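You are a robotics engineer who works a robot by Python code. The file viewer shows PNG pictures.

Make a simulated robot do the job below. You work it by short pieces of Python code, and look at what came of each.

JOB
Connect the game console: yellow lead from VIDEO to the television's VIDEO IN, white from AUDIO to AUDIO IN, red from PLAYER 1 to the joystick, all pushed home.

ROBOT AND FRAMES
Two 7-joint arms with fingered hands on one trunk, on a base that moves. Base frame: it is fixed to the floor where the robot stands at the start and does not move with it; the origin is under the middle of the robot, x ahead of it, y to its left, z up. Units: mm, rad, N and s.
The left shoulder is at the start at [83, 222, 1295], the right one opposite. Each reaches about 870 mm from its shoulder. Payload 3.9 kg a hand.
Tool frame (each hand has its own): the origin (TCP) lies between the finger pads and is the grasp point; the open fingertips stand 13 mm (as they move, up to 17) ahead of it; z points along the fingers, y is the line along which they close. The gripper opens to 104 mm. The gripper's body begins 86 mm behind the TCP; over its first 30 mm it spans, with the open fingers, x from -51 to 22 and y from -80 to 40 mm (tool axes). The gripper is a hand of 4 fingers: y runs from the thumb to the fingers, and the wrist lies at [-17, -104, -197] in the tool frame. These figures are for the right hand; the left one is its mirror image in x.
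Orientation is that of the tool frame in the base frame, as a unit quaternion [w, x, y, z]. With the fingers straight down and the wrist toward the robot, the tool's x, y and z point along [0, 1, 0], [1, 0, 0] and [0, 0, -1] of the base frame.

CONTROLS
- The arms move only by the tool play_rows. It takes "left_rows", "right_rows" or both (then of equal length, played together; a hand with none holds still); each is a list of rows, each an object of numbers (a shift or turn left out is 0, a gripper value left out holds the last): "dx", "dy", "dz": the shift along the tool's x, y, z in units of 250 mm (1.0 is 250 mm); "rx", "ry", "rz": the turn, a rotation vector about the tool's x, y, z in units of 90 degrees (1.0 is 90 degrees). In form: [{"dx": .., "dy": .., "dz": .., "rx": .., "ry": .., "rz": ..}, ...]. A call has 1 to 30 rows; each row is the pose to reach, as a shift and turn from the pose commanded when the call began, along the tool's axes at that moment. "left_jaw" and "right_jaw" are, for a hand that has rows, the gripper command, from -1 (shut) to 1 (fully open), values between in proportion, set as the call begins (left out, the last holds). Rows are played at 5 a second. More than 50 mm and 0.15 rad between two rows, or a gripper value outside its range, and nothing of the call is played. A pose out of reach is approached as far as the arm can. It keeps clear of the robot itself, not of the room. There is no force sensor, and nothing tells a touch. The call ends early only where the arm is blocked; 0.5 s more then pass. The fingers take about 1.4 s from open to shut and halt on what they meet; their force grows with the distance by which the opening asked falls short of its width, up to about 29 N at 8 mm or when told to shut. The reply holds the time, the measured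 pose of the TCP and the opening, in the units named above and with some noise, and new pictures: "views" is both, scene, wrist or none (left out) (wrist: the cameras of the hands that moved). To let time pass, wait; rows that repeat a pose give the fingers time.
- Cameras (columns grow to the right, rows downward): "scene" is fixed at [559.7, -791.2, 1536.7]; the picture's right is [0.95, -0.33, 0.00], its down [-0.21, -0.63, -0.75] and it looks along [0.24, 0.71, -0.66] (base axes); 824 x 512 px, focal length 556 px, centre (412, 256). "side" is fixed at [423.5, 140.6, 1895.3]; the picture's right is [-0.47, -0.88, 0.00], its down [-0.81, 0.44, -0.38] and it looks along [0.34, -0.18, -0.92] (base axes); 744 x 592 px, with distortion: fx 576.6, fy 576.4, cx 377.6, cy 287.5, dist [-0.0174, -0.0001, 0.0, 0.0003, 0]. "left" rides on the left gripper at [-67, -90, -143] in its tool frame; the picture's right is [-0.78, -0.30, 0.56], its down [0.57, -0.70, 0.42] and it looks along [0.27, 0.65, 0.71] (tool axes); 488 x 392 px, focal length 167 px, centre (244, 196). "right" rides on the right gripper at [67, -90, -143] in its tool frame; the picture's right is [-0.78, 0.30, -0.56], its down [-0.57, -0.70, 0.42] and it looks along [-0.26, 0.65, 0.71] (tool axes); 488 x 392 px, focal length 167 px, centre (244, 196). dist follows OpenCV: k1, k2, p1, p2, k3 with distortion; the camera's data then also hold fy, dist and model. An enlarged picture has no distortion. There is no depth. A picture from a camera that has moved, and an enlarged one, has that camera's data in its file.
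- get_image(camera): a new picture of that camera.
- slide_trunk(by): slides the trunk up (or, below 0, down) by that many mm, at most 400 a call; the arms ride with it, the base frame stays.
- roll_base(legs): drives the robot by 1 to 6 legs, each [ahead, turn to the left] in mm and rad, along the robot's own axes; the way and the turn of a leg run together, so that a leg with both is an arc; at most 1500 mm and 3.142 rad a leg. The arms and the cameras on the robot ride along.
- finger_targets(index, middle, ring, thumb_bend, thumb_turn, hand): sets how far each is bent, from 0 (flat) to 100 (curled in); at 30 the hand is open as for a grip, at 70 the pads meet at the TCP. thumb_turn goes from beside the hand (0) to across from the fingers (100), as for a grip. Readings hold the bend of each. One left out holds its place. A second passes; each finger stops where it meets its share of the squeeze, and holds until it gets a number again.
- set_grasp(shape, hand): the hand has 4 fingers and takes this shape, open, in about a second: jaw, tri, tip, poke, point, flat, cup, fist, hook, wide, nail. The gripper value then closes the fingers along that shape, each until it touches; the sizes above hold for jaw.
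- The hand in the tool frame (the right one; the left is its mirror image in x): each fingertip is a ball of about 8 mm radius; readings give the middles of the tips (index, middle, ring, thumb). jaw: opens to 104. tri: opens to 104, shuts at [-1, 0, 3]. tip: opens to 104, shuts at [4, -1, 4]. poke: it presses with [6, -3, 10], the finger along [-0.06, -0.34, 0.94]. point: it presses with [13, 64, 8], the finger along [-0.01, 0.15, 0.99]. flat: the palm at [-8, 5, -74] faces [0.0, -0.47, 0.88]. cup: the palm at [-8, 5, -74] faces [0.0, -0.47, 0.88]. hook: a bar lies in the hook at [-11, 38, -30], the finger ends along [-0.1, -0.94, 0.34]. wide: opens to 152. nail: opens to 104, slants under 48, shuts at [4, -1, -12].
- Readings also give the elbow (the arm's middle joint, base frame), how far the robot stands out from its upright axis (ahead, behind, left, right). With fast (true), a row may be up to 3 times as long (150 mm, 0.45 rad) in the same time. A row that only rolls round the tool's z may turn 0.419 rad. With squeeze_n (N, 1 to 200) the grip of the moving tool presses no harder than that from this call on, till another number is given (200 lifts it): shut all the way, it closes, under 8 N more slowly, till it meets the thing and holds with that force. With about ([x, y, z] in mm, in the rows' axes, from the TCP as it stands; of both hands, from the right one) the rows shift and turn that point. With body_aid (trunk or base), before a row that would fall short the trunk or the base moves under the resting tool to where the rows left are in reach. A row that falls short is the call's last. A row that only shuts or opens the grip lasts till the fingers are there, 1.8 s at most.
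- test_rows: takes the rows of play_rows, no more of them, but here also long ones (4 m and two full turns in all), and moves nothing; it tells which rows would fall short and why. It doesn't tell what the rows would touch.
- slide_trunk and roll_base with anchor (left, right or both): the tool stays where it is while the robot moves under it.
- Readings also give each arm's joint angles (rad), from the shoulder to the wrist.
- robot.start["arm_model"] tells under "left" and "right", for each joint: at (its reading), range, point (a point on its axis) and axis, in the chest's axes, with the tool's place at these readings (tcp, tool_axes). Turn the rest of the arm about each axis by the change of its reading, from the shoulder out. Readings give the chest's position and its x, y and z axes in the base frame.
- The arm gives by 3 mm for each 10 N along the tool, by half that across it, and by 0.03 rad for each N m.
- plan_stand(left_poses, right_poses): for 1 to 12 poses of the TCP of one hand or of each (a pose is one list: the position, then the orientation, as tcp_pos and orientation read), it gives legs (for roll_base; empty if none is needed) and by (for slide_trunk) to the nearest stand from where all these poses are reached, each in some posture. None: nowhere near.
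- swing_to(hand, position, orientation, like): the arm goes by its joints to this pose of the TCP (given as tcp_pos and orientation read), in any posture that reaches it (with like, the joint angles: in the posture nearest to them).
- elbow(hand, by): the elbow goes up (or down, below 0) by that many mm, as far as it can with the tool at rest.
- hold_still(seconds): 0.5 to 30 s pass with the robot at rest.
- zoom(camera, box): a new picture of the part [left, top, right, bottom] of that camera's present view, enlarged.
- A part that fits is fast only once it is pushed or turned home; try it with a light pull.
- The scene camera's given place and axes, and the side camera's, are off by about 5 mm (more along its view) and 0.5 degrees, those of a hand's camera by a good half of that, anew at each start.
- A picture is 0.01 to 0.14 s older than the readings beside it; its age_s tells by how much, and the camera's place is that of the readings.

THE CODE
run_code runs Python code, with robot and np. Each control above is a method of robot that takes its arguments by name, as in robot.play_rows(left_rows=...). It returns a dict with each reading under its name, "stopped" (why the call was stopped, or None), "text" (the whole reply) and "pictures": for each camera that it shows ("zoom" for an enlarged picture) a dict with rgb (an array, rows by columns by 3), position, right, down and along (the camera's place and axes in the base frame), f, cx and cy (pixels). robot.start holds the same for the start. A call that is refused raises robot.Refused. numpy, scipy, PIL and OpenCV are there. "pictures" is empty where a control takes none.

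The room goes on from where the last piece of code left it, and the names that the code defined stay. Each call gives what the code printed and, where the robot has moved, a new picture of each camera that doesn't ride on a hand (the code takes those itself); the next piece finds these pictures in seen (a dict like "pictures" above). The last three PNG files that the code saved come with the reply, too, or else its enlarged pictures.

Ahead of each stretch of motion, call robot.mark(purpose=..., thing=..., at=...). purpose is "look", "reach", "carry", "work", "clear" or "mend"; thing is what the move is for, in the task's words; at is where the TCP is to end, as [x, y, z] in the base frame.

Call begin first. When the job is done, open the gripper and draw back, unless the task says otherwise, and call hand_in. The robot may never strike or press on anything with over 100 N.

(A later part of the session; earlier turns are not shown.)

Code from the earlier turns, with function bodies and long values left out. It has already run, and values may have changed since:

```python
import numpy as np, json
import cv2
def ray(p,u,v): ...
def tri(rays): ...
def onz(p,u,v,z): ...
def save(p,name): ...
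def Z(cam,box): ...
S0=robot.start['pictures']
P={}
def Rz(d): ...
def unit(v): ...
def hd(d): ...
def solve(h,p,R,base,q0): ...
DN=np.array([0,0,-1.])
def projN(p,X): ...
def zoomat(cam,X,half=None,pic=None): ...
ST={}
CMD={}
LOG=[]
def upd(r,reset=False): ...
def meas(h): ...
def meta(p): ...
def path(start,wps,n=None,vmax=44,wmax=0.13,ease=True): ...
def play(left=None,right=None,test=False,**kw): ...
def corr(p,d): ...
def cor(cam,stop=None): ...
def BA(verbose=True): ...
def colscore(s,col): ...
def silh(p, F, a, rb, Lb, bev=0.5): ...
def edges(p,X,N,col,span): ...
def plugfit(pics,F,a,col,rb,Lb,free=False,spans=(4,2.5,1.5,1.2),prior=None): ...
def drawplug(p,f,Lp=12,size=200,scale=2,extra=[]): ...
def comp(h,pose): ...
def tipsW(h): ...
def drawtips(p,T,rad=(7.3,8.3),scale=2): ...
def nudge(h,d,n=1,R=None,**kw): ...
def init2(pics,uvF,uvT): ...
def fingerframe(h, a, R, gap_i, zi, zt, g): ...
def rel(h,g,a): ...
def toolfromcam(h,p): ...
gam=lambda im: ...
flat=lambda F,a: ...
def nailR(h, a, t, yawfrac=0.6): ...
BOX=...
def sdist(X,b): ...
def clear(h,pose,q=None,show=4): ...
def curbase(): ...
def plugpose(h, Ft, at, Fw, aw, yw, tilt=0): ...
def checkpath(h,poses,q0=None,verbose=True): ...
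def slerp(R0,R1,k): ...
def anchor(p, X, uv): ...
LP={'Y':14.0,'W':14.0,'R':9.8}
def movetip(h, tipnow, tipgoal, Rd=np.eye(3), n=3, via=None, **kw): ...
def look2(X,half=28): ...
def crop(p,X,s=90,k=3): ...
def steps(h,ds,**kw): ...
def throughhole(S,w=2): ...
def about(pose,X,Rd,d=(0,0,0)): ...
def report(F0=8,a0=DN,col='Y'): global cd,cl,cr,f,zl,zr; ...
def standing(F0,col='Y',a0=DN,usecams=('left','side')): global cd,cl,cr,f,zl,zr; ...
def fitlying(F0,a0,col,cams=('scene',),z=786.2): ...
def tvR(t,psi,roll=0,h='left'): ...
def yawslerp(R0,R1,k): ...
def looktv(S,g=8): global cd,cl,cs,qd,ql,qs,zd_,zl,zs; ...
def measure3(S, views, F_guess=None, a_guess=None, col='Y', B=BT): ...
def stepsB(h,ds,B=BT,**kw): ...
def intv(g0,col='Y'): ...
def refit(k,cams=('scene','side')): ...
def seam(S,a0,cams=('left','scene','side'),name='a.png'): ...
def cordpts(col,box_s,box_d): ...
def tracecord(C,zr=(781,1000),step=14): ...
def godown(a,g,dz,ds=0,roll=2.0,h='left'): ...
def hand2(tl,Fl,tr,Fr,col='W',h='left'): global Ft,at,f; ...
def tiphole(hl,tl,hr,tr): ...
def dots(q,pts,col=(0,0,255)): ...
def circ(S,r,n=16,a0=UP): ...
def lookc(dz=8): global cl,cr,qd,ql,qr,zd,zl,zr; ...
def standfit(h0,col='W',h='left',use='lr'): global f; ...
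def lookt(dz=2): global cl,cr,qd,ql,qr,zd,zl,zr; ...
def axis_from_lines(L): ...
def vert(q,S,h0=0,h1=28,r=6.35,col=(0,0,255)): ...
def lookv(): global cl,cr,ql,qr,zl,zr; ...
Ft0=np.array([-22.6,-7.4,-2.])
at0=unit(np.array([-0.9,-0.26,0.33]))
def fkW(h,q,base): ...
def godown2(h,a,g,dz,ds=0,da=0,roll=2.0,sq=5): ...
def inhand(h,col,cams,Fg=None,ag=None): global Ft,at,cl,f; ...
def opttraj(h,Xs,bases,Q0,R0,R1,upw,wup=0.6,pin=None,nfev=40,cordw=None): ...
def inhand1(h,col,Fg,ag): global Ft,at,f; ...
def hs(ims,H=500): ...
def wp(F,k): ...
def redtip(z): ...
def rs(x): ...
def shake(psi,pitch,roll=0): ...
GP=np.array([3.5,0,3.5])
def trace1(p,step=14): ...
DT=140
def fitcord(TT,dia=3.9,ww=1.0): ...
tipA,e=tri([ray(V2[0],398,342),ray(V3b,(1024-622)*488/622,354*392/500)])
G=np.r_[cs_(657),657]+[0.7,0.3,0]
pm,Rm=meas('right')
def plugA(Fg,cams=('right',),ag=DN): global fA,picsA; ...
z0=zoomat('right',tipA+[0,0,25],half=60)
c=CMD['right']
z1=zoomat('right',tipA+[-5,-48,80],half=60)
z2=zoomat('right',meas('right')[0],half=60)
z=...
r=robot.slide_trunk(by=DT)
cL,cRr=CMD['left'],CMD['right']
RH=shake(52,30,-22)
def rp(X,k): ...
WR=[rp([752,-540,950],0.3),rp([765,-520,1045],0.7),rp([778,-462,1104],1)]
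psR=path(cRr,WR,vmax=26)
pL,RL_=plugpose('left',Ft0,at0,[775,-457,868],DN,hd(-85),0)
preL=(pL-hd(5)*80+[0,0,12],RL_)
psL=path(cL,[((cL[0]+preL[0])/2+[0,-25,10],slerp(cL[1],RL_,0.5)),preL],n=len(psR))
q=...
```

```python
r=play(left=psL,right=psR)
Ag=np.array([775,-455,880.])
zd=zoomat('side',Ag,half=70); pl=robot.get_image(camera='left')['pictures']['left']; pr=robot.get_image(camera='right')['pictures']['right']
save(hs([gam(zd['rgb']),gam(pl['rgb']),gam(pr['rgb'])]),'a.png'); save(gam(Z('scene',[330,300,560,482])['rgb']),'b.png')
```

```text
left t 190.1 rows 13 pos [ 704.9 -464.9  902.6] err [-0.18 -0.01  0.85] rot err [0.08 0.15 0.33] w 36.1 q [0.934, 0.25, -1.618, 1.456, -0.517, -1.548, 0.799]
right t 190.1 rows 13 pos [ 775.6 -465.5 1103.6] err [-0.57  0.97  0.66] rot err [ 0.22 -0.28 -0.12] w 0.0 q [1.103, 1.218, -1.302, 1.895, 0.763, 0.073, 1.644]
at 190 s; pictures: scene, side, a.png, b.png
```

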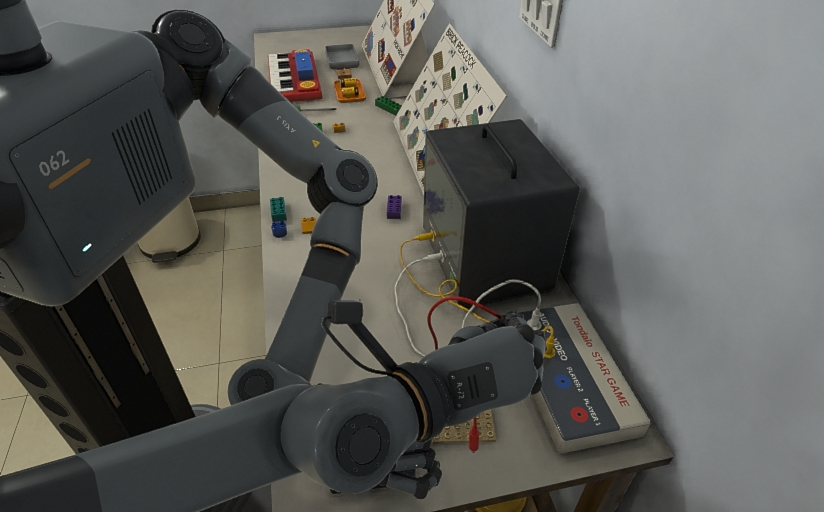

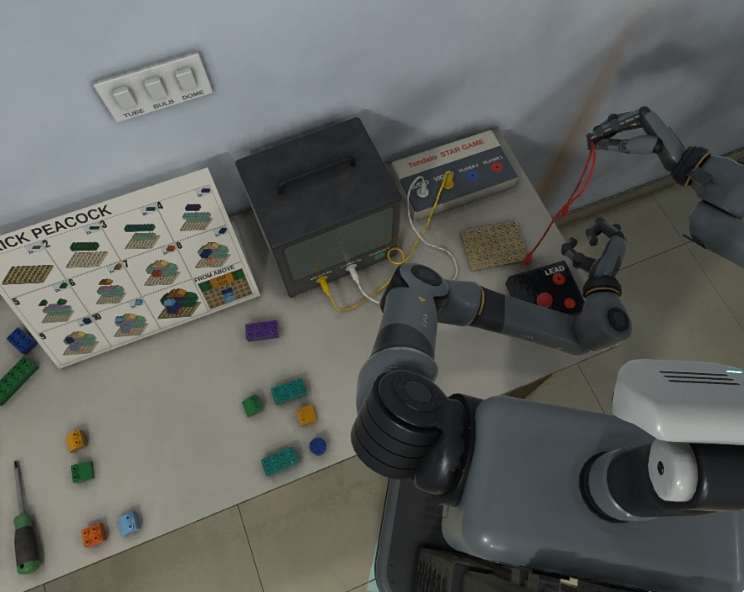

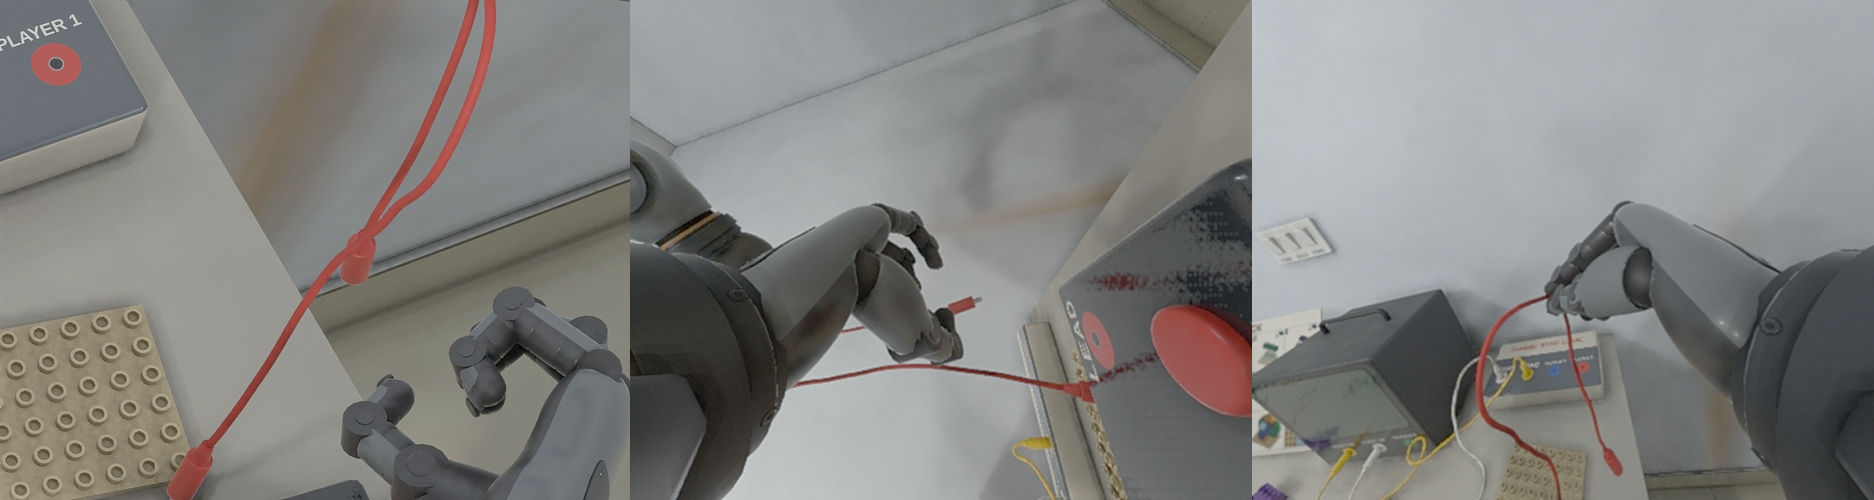

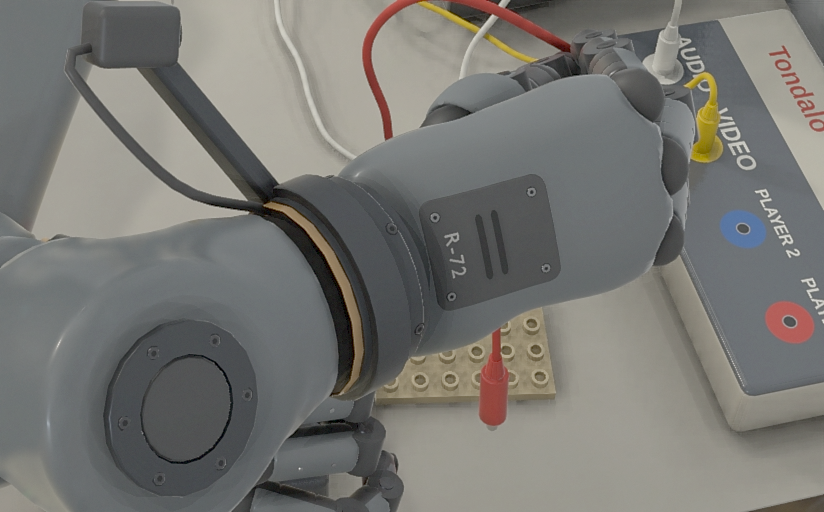

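```python
def fitfree(F0,a0,cams,col='R',tries=([0,0,0],[6,0,0],[-6,0,0],[0,6,0],[0,-6,0],[0,0,6],[0,0,-6]),name='a.png',half=41):
    pics=[cor(c_)(zoomat(c_,np.array(F0,float)-a0*10,half=half if c_ in('left','right') else None)) for c_ in cams]; best=None
    for d in tries:
        try: f=plugfit(pics,np.array(F0,float)+d,a0,col,6.35,27.9,spans=(7,5,4,3,2,1.5,1.2))
        except Exception: continue
        if best is None or f['inl']>best['inl']: best=f
    print('F',best['F'],'a',best['a'],best['inl'],best['n'])
    save(np.hstack([drawplug(p,best,LP[col],size=220,scale=1.5 if c_ in('left','right') else 2) for p,c_ in zip(pics,cams)]),name)
    return best
plc,prc=cor('left')(pl),cor('right')(pr); sd=cor('side')(seen['side']); scn=cor('scene')(seen['scene']); k_=392/500
XA,e=tri([ray(plc,(962-630)*k_,304*k_),ray(prc,(1613-1252)*k_,461*k_),ray(scn,474,439)]); print('A',XA,e)
XB,e=tri([ray(plc,(1088-630)*k_,391*k_),ray(sd,527,259)]); print('B',XB,e)
fA=fitfree(XA+[0,0,-14],DN,('left','scene','side'))
fB=fitfree(XB+[0,0,-20],unit(np.array([0,0.3,-1])),('side','right'),name='b.png')
```

```text
A [ 757.78 -468.27  894.4 ] [2.1, 0.81, 1.36]
B [ 728.34 -384.5   810.79] [3.64, 3.64]
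F [ 757.1  -470.68  880.53] a [-0.03 -0.19 -0.98] 107 [46, 53, 44]
F [ 724.67 -377.57  797.02] a [-0.11  0.2  -0.98] 52 [52, 0]
at 190 s; pictures: a.png, b.png
```

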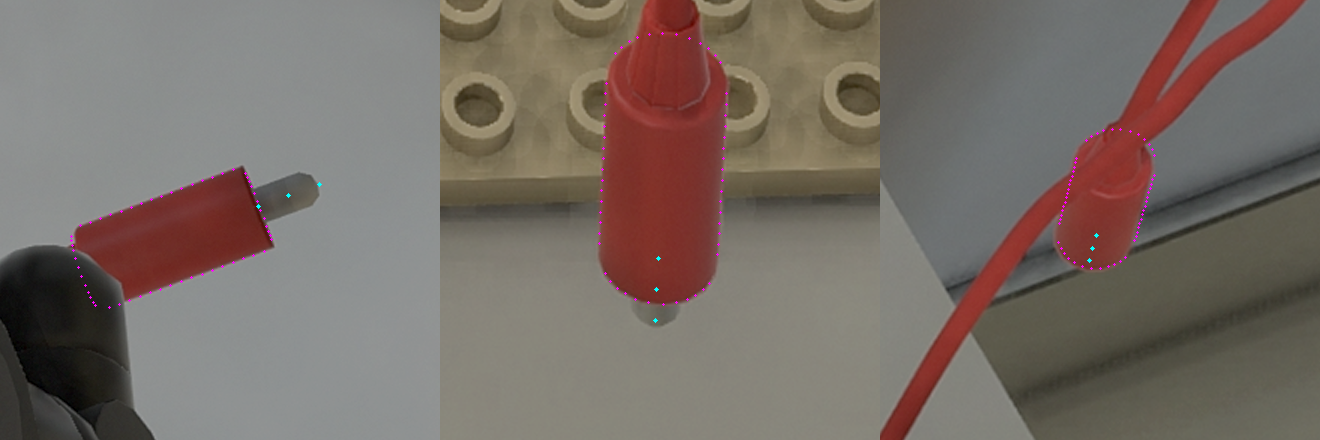

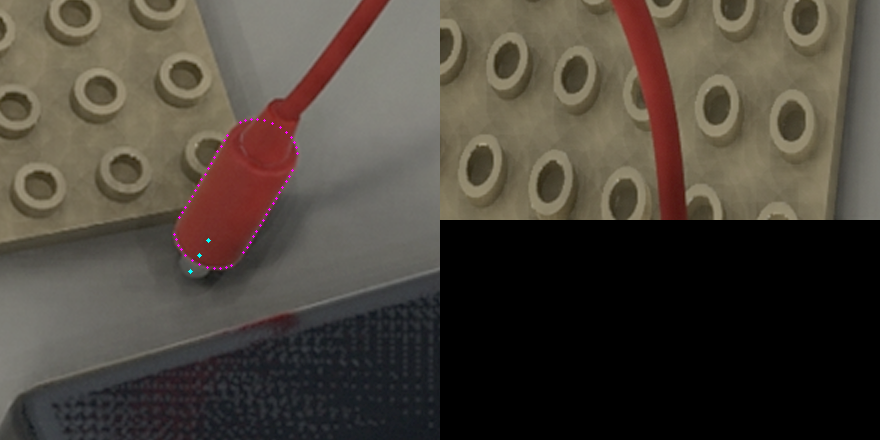

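```python
robot.mark(purpose='mend',thing='hang a red plug in front of the left hand',at=[835,-518,1198])
c=CMD['right']; psR=path(c,[(c[0]+[14,-10,55],c[1]),(c[0]+[58,-58,95],c[1])],n=8)
r=play(right=psR); r=robot.hold_still(seconds=1.0); upd(r)
pl=robot.get_image(camera='left')['pictures']['left']; plc=cor('left')(pl)
zd=cor('side')(zoomat('side',[790,-460,920],half=70)); zs=cor('scene')(zoomat('scene',[790,-460,920],half=80))
save(hs([gam(zd['rgb']),gam(pl['rgb']),gam(zs['rgb'])]),'a.png')
```

```text
right t 192.1 rows 8 pos [ 832.7 -522.9 1197.4] err [-1.47  1.57 -0.54] rot err [ 0.32 -0.28 -0.01] w 0.0 q [1.698, 1.112, -1.85, 1.527, 0.761, 0.368, 2.021]
at 194 s; pictures: scene, side
```

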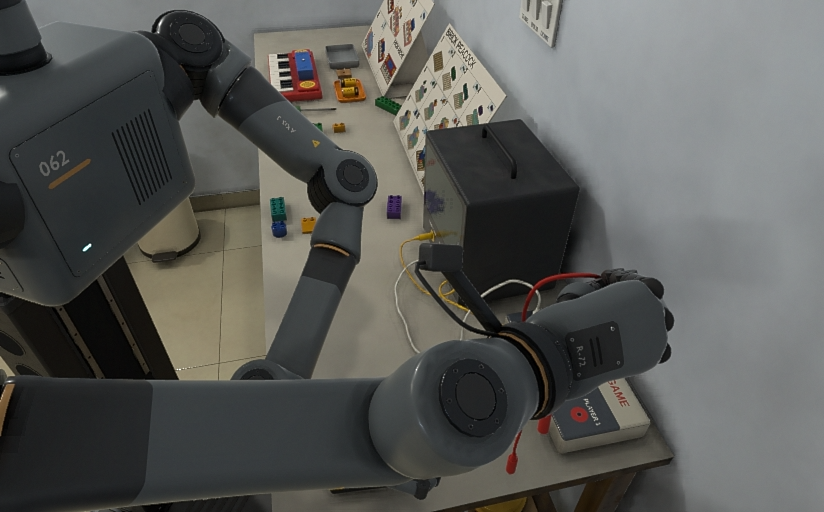

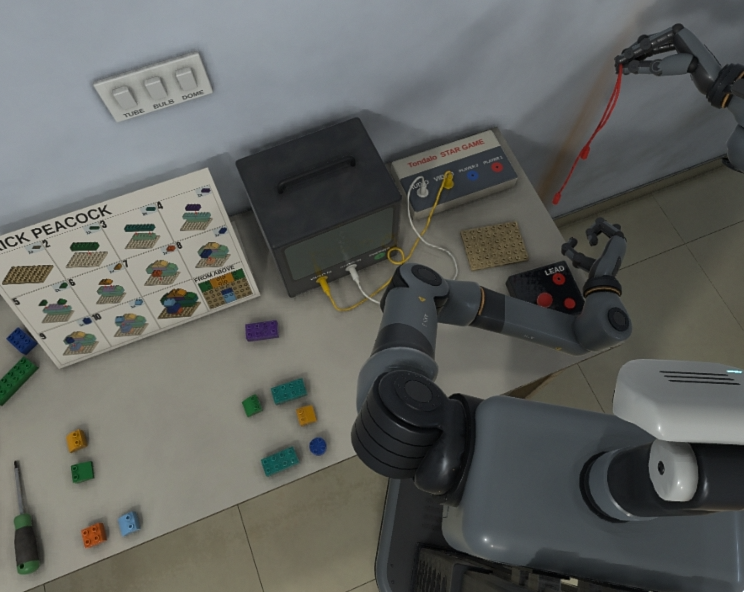

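```python
sd=cor('side')(seen['side']); scn=cor('scene')(seen['scene'])
XB,e=tri([ray(sd,558,199),ray(scn,512,464)]); print('B',XB,e); XA,e=tri([ray(sd,585,152),ray(scn,544,425)]); print('A',XA,e)
fB=fitfree(XB+[0,0,-14],DN,('left','scene','side'),name='c.png')
fB2=fitfree(fB['F'],fB['a'],('left','scene','side'),tries=([0,0,0],),name='c.png')
```

```text
B [ 802.12 -495.47  854.4 ] [1.04, 1.04]
A [ 813.65 -521.4   984.64] [1.74, 1.74]
F [ 803.24 -495.23  838.45] a [-0.03 -0.05 -1.  ] 142 [51, 52, 53]
F [ 803.25 -495.27  838.42] a [-0.03 -0.05 -1.  ] 135 [50, 52, 54]
at 194 s; pictures: c.png
```

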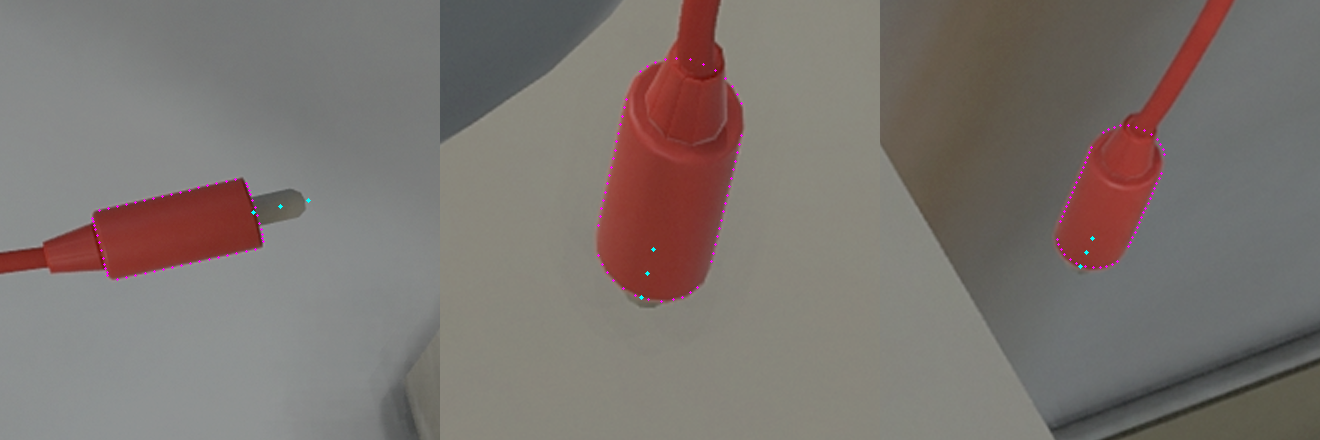

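```python
dR=np.array([6,20,46.]); Fexp=fB['F']+dR
FtG=np.array([-23.3,-8.3,-3.6]); atG=unit(np.array([-0.9,-0.26,0.35]))
gL=plugpose('left',FtG,atG,Fexp,fB['a'],hd(-86),0); preL=(gL[0]-hd(4)*42,gL[1])
psL=path(CMD['left'],[preL],n=8); c=CMD['right']; psR=path(c,[(c[0]+dR,c[1])],n=8)
q=np.array(ST['left_joint angles'])
for p_ in (psL[3],preL,gL): q,e1,e2,pts=solve('left',*p_,curbase(),q); print(p_[0].round(),round(e1),q.round(2),clear('left',p_,pts,3))
t=play(left=psL+[gL],right=psR,test=True); print(t)
if t.startswith('every row'):
    robot.mark(purpose='mend',thing='take the hanging red plug with the left hand',at=gL[0].tolist())
    r=play(left=psL,right=psR,left_jaw=-0.4); r=robot.hold_still(seconds=1.0); upd(r)
    fB=fitfree(Fexp,fB['a'],('left','scene','side'),name='c.png'); fB2=fitfree(fB['F'],fB['a'],('left','scene','side'),tries=([0,0,0],),name='c.png')
```

```text
[ 743. -472.  904.] 0 [ 0.76  0.26 -1.39  1.39 -0.71 -1.33  0.71] [(31, 'cam', 'joy'), (41, 'cam', 'ball'), (41, 'fore', 'ball')]
[ 780. -479.  906.] 0 [ 0.71  0.27 -1.25  1.35 -0.77 -1.18  0.7 ] [(33, 'fore', 'ball'), (33, 'wrist', 'ball'), (34, 'cam', 'ball')]
[ 822. -476.  906.] 0 [ 0.69  0.3  -1.17  1.3  -0.79 -1.07  0.7 ] [(31, 'fore', 'ball'), (32, 'wrist', 'ball'), (33, 'cam', 'ball')]
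every row is in reach
left fingertips at the last pose, as now bent (base frame): [[809.0, -501.0, 911.0], [783.0, -467.0, 933.0], [783.0, -457.0, 951.0], [807.0, -449.0, 902.0]]
right fingertips at the last pose, as now bent (base frame): [[844.0, -500.0, 1250.0], [845.0, -509.0, 1234.0], [839.0, -522.0, 1222.0], [835.0, -500.0, 1240.0]]
left t 196.5 rows 8 pos [ 778.6 -479.9  907.3] err [-1.38 -1.03  1.3 ] rot err [-0.05 -0.07  0.37] w 31.9 q [0.972, 0.36, -1.567, 1.396, -0.497, -1.342, 0.902]
right t 196.5 rows 8 pos [ 836.8 -504.8 1246.8] err [-3.37 -0.33  2.86] rot err [ 0.16 -0.49 -0.05] w 0.0 q [1.822, 1.114, -1.897, 1.543, 0.738, 0.342, 2.131]
F [ 812.28 -480.    880.22] a [-0.03 -0.06 -1.  ] 144 [44, 53, 52]
F [ 812.28 -480.02  880.25] a [-0.02 -0.06 -1.  ] 143 [44, 52, 52]
at 197 s; pictures: scene, side, c.png
```

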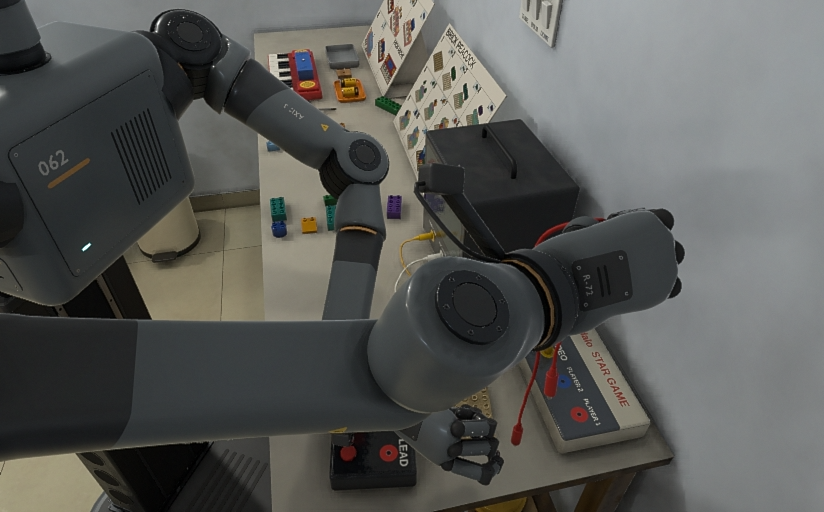

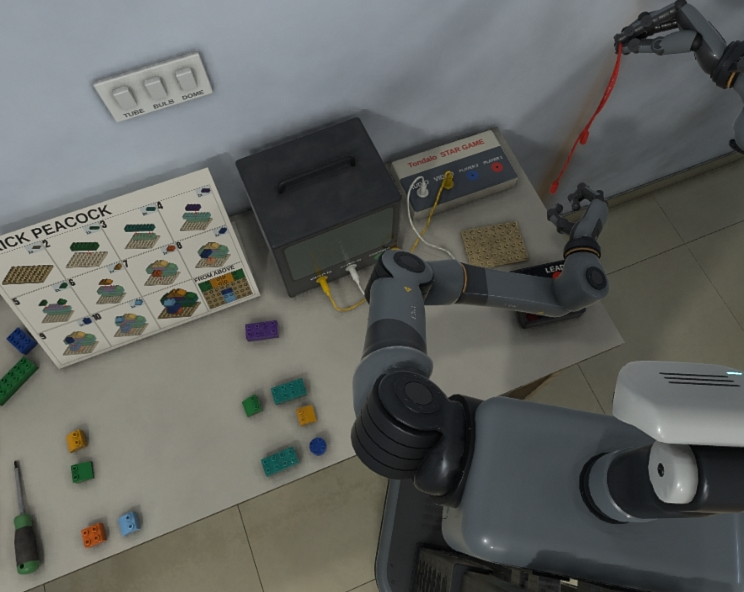

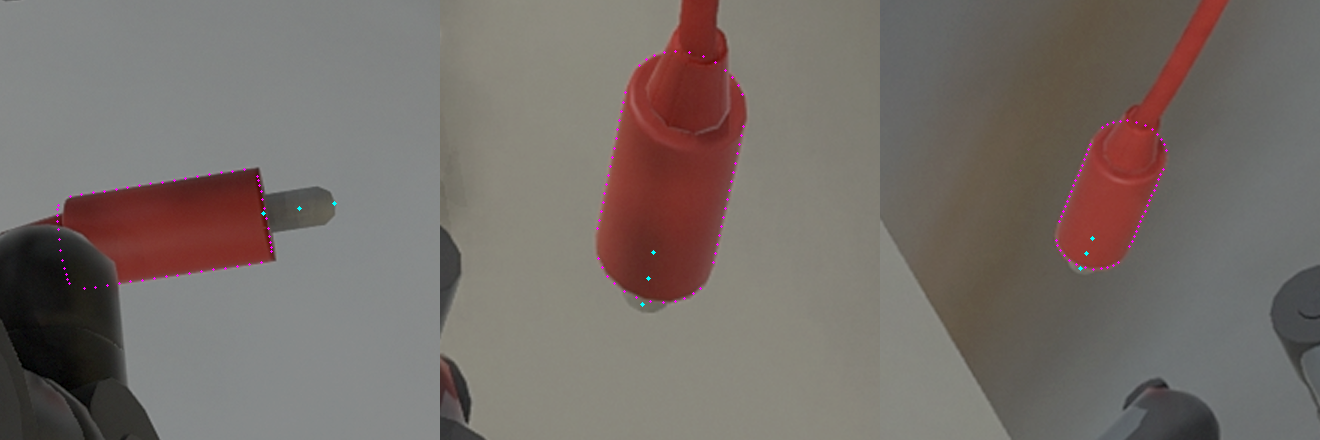

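```python
gL=plugpose('left',FtG,atG,fB2['F'],fB2['a'],hd(-86),0); Ee=meas('left')[0]-CMD['left'][0]; Ee=np.array([-1.0,-1.0,1.0])
r=play(left=path(CMD['left'],[(gL[0]-Ee,gL[1])],n=4),left_jaw=-0.54)
def relplug(h,f):
    pm,Rm=meas(h); T=tipsW(h)[[0,3]]; mid=T.mean(0); a=f['a']; y=unit(T[0]-T[1]); y=unit(y-a*(a@y)); zf=np.cross(a,y); zf*=np.sign(zf@Rm[:,2])
    print('tips behind face',(f['F']-T)@a,'tips side',(T-f['F'])@y,'axis beyond tips',(f['F']-T)@zf,'| tool',Rm.T@(f['F']-pm),Rm.T@a)
    return zf,y
fB=fitfree(fB2['F'],fB2['a'],('left','scene','side'),tries=([0,0,0],[0,0,-2]),name='c.png'); relplug('left',fB)
zd=cor('side')(zoomat('side',fB['F']+[0,0,20])); qd=crop(zd,fB['F']+[0,0,20],s=130,k=3); im=qd['rgb'].copy()
for X in list(tipsW('left')[[0,3]]): e=projN(qd,X)[0]; cv2.circle(im,(int(e[0]),int(e[1])),3,(0,255,0),-1)
e=projN(qd,fB['F']-fB['a']*20)[0]; cv2.circle(im,(int(e[0]),int(e[1])),3,(0,255,255),-1); save(im,'a.png')
```

```text
left t 198.7 rows 4 pos [ 819.6 -481.8  907.6] err [-6.19 -2.2   6.71] rot err [-0.42  0.15  0.03] w 23.9 q [0.984, 0.401, -1.548, 1.326, -0.511, -1.23, 0.953]
F [ 813.93 -480.09  881.79] a [ 0.01 -0.07 -1.  ] 64 [42, 0, 28]
tips behind face [26.92 24.91] tips side [ 21.39 -15.86] axis beyond tips [8.92 8.92] | tool [-24.   -10.35   4.28] [-0.89 -0.26  0.38]
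at 199 s; pictures: scene, side, c.png, a.png
```

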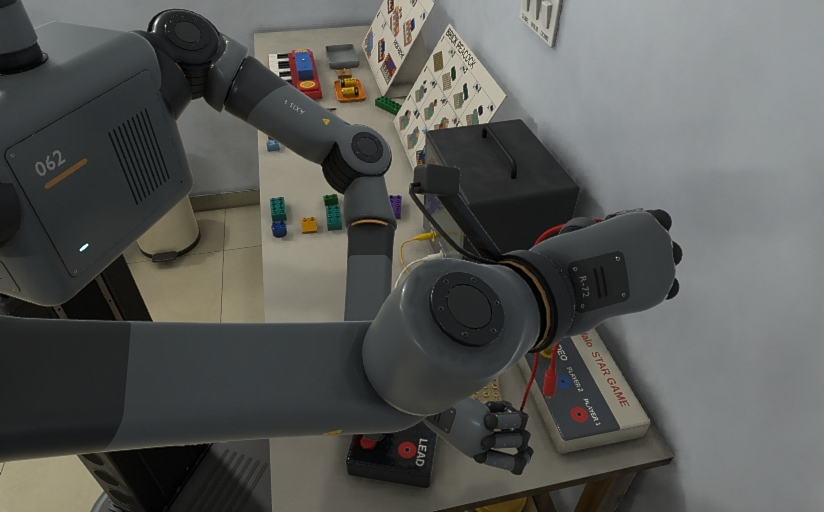

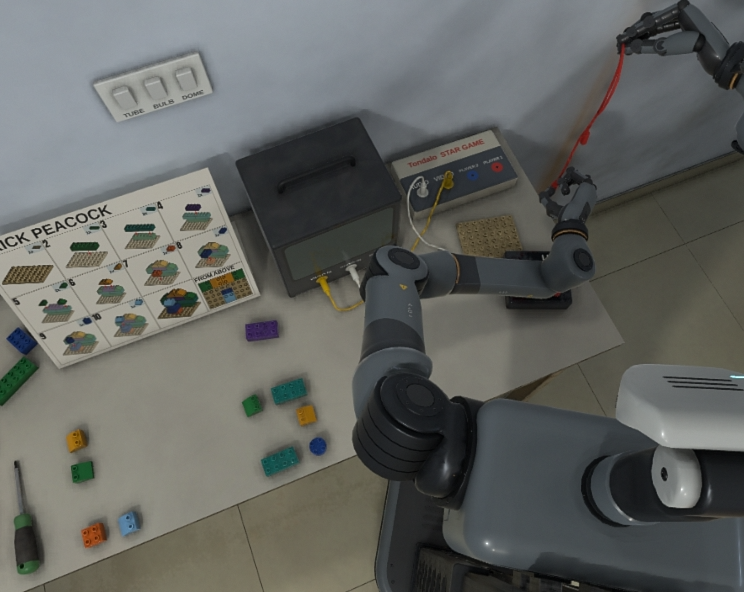

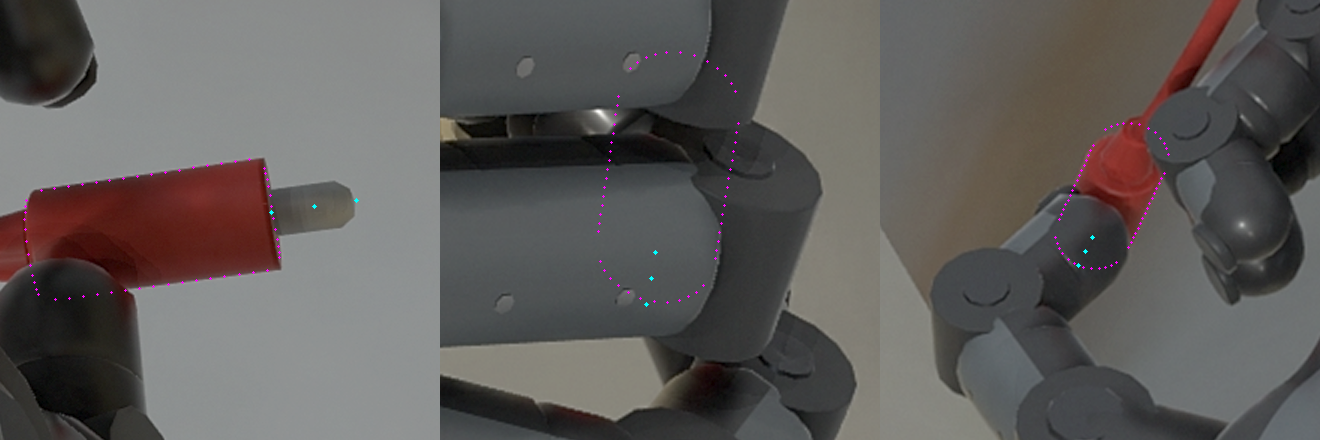

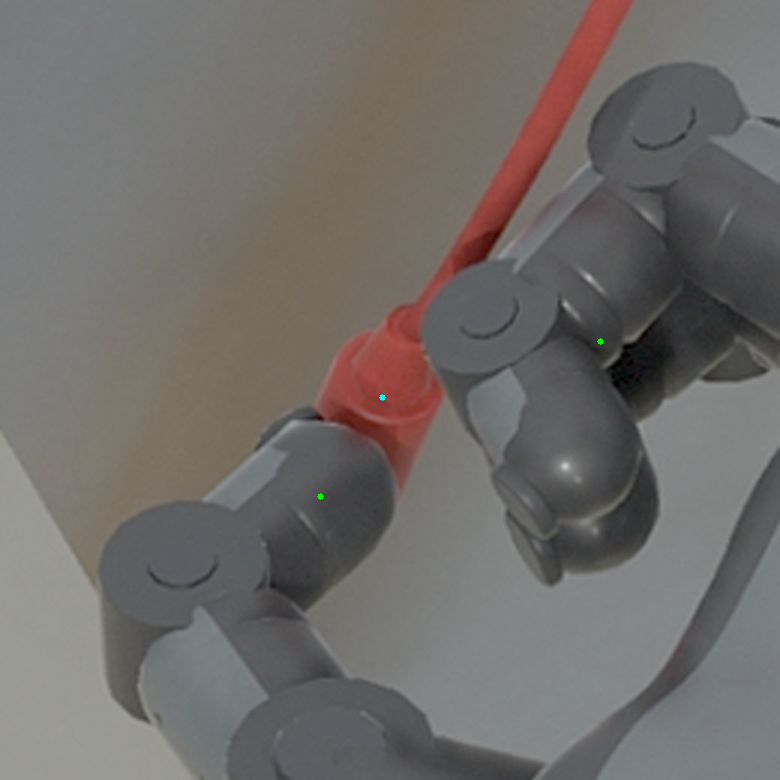

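```python
robot.mark(purpose='mend',thing='lift the wrist off the joystick knob',at=(CMD['left'][0]+[0,0,40]).tolist())
cL,c=CMD['left'],CMD['right']
r=play(left=path(cL,[(cL[0]+[-3,-1,40],cL[1])],n=4),right=path(c,[(c[0]+[0,0,40],c[1])],n=4))
zs=Z('scene',[320,380,500,492]); zd=Z('side',[445,195,615,330]); save(hs([gam(zs['rgb']),gam(zd['rgb'])]),'a.png')
pl=robot.get_image(camera='left')['pictures']['left']; save(cv2.resize(gam(pl['rgb']),None,fx=2,fy=2),'b.png')
```

```text
left t 200.1 rows 4 pos [ 823.2 -479.2  940.2] err [ 0.41  1.4  -0.69] rot err [-0.    0.07  0.04] w 23.5 q [1.019, 0.45, -1.517, 1.435, -0.457, -1.265, 0.874]
right t 200.1 rows 4 pos [ 839.4 -505.3 1285.5] err [-0.77 -0.83  1.56] rot err [ 0.32 -0.28 -0.01] w 0.0 q [1.943, 1.105, -1.984, 1.501, 0.703, 0.389, 2.255]
at 200 s; pictures: scene, side, a.png, b.png
```

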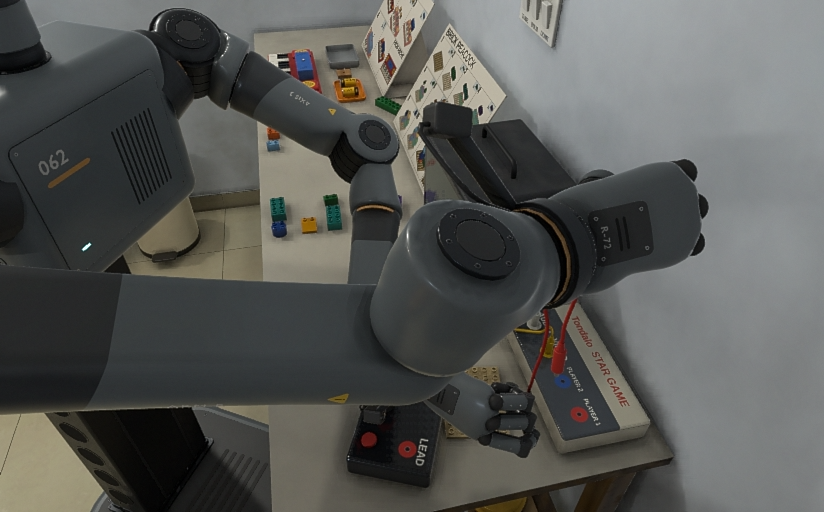

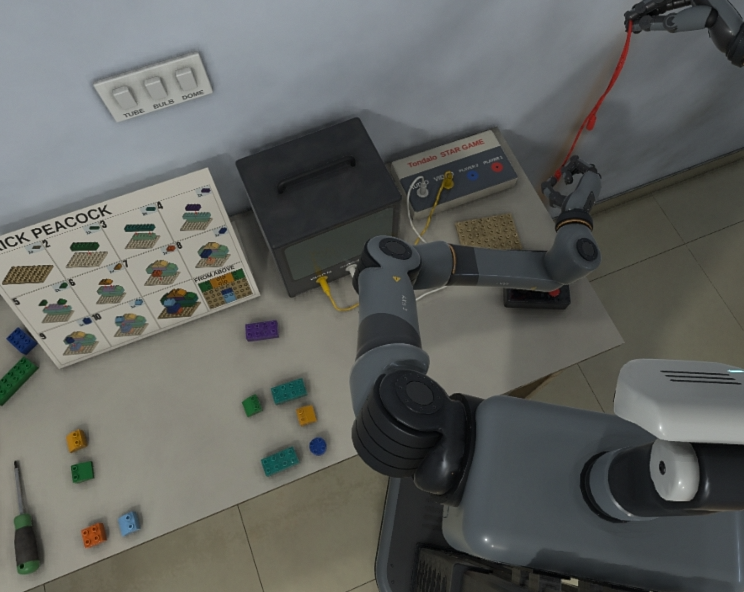

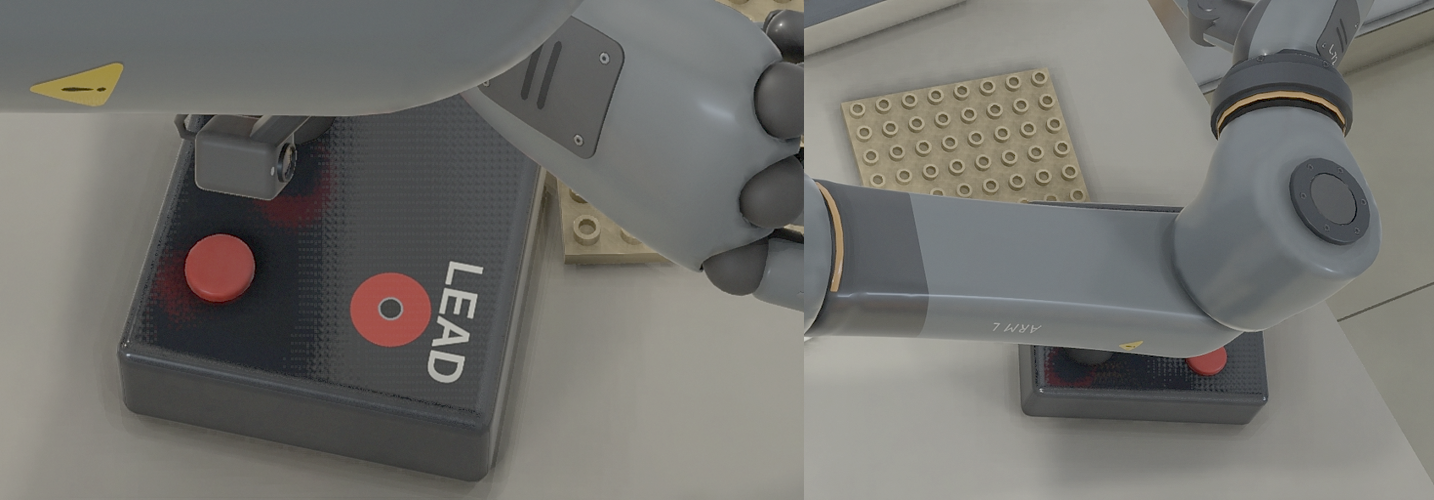

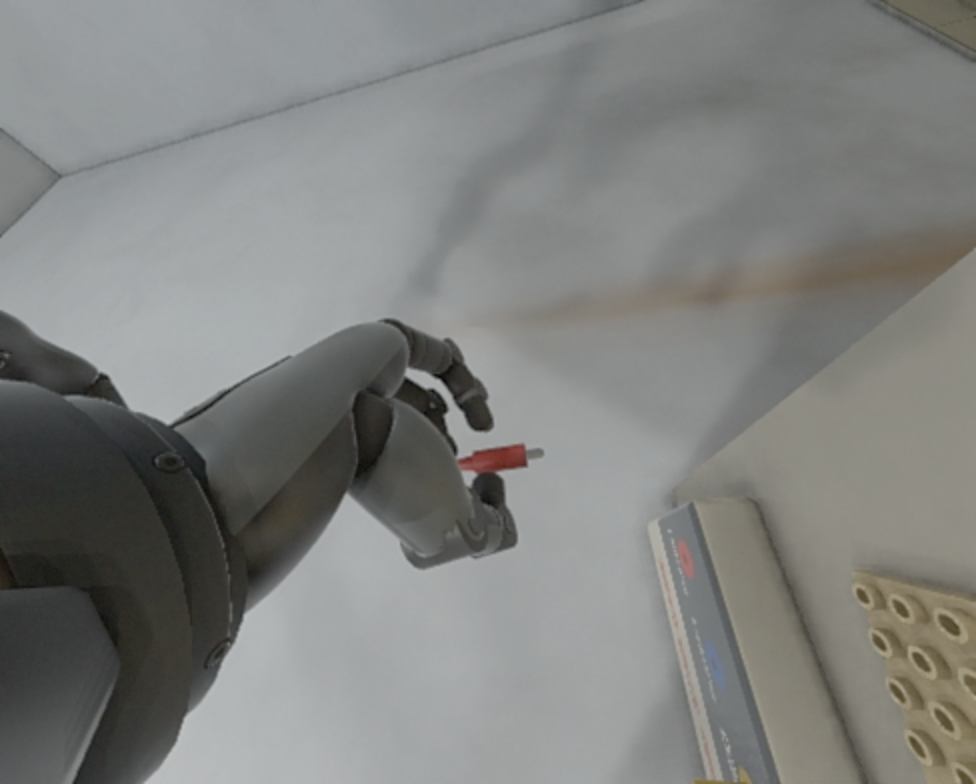

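```python
zs=cor('scene')(Z('scene',[320,380,500,492])); k_=824/804
so=onz(zs,390*k_,308*k_,819.9); bt=onz(zs,220*k_,262*k_,827); print('socket',so,so-P['joy'],'button',bt)
z0_=cor('scene')(S0['scene']) if 'scene' in S0 else None
b0=onz(scn if z0_ is None else z0_,346,454.5,827); print('button before',b0)
ang=lambda v:np.degrees(np.arctan2(v[1],v[0])); da=ang(bt-so)-ang(b0-P['joy']); da=(da+180)%360-180; print('turn',da)
cen0=np.array([642,-371,0.]); cen=so*[1,1,0]+Rz(da)@(cen0-P['joy']*[1,1,0]); ball=so*[1,1,0]+Rz(da)@(np.array([622,-335,0.])-P['joy']*[1,1,0])+[0,0,867]; print('centre moved',cen-cen0,np.linalg.norm(cen-cen0),'ball',ball)
zd=cor('side')(Z('side',[445,195,615,330])); k2=zd['rgb'].shape[0]/500
pc=[onz(zd,(u-804)*k2,v*k2,790) for u,v in[(842,102),(1046,68)]]; print('plate far corners',pc,'was',np.array([768,-273])+96*hd(-17)[:2],np.array([731,-395])+96*hd(-17)[:2],'edge dir',ang(pc[1]-pc[0]))
for L_ in LOG[-8:]:
    if 'left_joint angles' in L_:
        p,R,pts=fkW('left',np.array(L_['left_joint angles']),curbase()); print(L_['time'],p.round(),pts[3:].round().tolist())
```

```text
socket [ 686.12 -413.41  819.9 ] [29.64 -4.57 -0.21] button [ 638.9  -385.17  827.  ]
button before [ 602.27 -398.01  827.  ]
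turn -19.578386316742268
centre moved [43.16 -1.9   0.  ] 43.20366105594761 ball [ 678.38 -332.28  867.  ]
plate far corners [array([ 880.72, -300.81,  790.  ]), array([ 843.5 , -420.31,  790.  ])] was [ 859.81 -301.07] [ 822.81 -423.07] edge dir -107.30164234754405
186.9 [ 672. -348. 1063.] [[743.0, -18.0, 1076.0], [668.0, -102.0, 1067.0], [490.0, -245.0, 1142.0], [533.0, -277.0, 1129.0]]
190.1 [ 705. -464.  905.] [[690.0, -73.0, 1043.0], [652.0, -164.0, 987.0], [515.0, -359.0, 958.0], [560.0, -391.0, 953.0]]
192.1 [ 705. -464.  905.] [[690.0, -73.0, 1043.0], [653.0, -164.0, 987.0], [516.0, -359.0, 958.0], [560.0, -391.0, 952.0]]
193.4 [ 705. -464.  905.] [[690.0, -73.0, 1043.0], [653.0, -164.0, 987.0], [516.0, -359.0, 958.0], [560.0, -391.0, 952.0]]
196.5 [ 780. -479.  907.] [[715.0, -58.0, 1061.0], [697.0, -153.0, 1003.0], [596.0, -367.0, 964.0], [639.0, -400.0, 958.0]]
197.5 [ 780. -479.  907.] [[715.0, -58.0, 1061.0], [697.0, -153.0, 1003.0], [596.0, -367.0, 964.0], [639.0, -400.0, 958.0]]
198.7 [ 823. -483.  906.] [[723.0, -51.0, 1068.0], [719.0, -147.0, 1008.0], [639.0, -368.0, 961.0], [682.0, -402.0, 955.0]]
200.1 [ 822. -481.  942.] [[735.0, -47.0, 1082.0], [725.0, -146.0, 1028.0], [638.0, -367.0, 997.0], [681.0, -401.0, 991.0]]
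at 200 s; pictures: 983_zoom.png, 984_zoom.png
```

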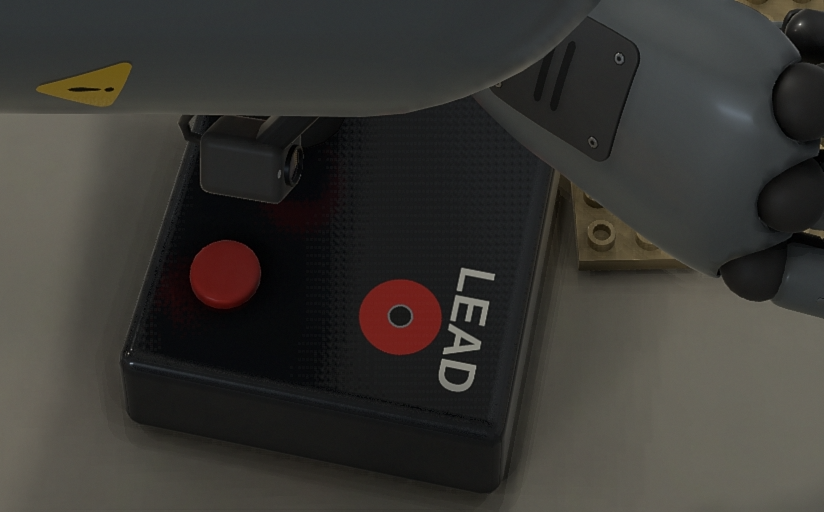

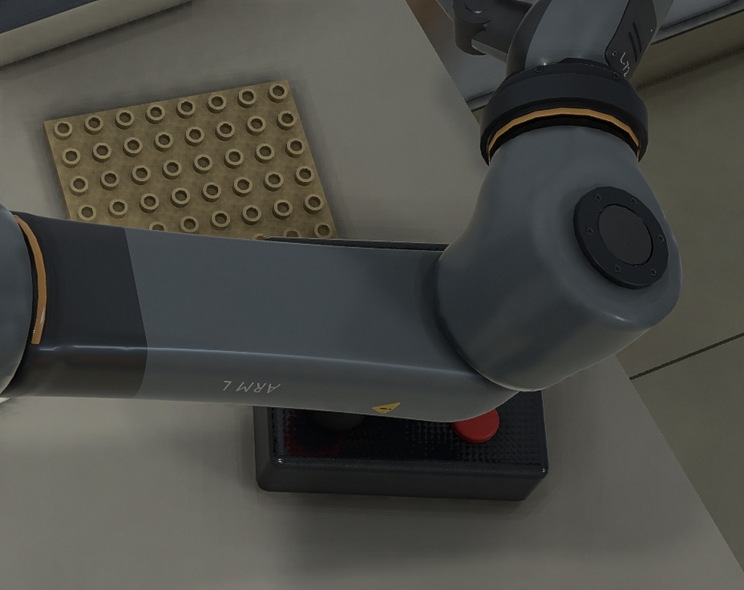

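```python
P['joy0']=P['joy'].copy(); P['joy']=so.copy()
BOX['joy']=(cen[:2].tolist(),-11.5+da,[59,64],[779.8,820]); BOX['ball']=(ball[:2].tolist(),0,[16,16],[779.8,886]); BOX['plate']=([816,-347],-17,[48,64],[779.8,794])
fB=fitfree(fB2['F']+[0,0,40],fB2['a'],('left','side'),tries=([0,0,0],[0,0,-2],[2,0,0],[-2,0,0]),name='c.png'); zf,yv=relplug('left',fB)
def sidetips(h,f):
    zd=cor('side')(zoomat('side',f['F']+[0,0,20])); qd=crop(zd,f['F']+[0,0,20],s=130,k=3); im=qd['rgb'].copy()
    for X in list(tipsW(h)[[0,3]]): e=projN(qd,X)[0]; cv2.circle(im,(int(e[0]),int(e[1])),3,(0,255,0),-1)
    e=projN(qd,f['F']-f['a']*20)[0]; cv2.circle(im,(int(e[0]),int(e[1])),3,(0,255,255),-1); save(im,'a.png')
sidetips('left',fB)
z=zoomat('left',fB['F'],half=41); pt,Rt=toolfromcam('left',z); print('by cam pose',Rt.T@(fB['F']-pt))
```

```text
F [ 817.42 -478.63  919.29] a [ 0.01 -0.08 -1.  ] 68 [50, 34]
tips behind face [22.73 19.43] tips side [ 23.02 -18.47] axis beyond tips [7.63 7.63] | tool [-20.2   -7.57   2.4 ] [-0.89 -0.24  0.38]
by cam pose [-20.43  -7.31   3.17]
at 200 s; pictures: c.png, a.png
```

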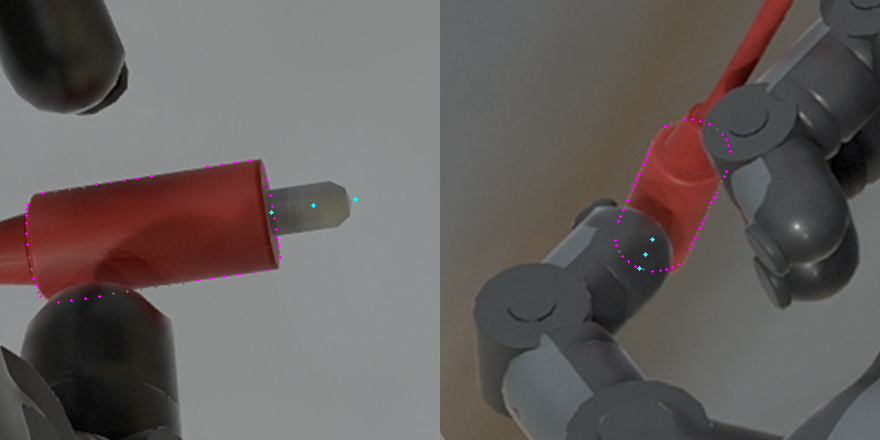

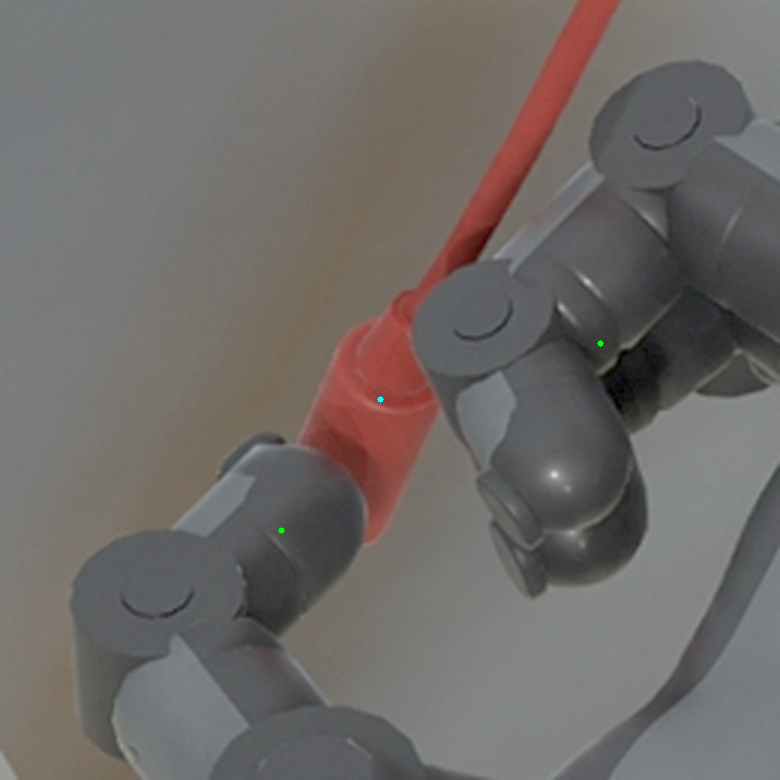

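```python
robot.mark(purpose='mend',thing='take the hanging red plug with the left hand',at=(CMD['left'][0]+zf*6).tolist())
r=steps('left',[zf*3,zf*5.8])
fB=fitfree(fB['F'],fB['a'],('left','side'),tries=([0,0,0],[0,0,-2],[2,0,0],[-2,0,0]),name='c.png'); zf,yv=relplug('left',fB); sidetips('left',fB)
z=zoomat('left',fB['F'],half=41); pt,Rt=toolfromcam('left',z); print('by cam pose',Rt.T@(fB['F']-pt))
```

```text
left t 201.2 rows 2 pos [ 828.6 -479.7  940.1] err [ 0.01  0.76 -0.84] rot err [-0.    0.07  0.04] w 23.5 q [1.018, 0.461, -1.515, 1.431, -0.461, -1.253, 0.878]
F [ 817.79 -476.71  919.46] a [-0.04 -0.05 -1.  ] 60 [47, 33]
tips behind face [22.81 18.29] tips side [ 24.89 -16.5 ] axis beyond tips [3.61 3.61] | tool [-21.03 -10.16  -2.49] [-0.9  -0.27  0.34]
by cam pose [-21.68  -8.17  -2.75]
at 201 s; pictures: scene, side, c.png, a.png
```

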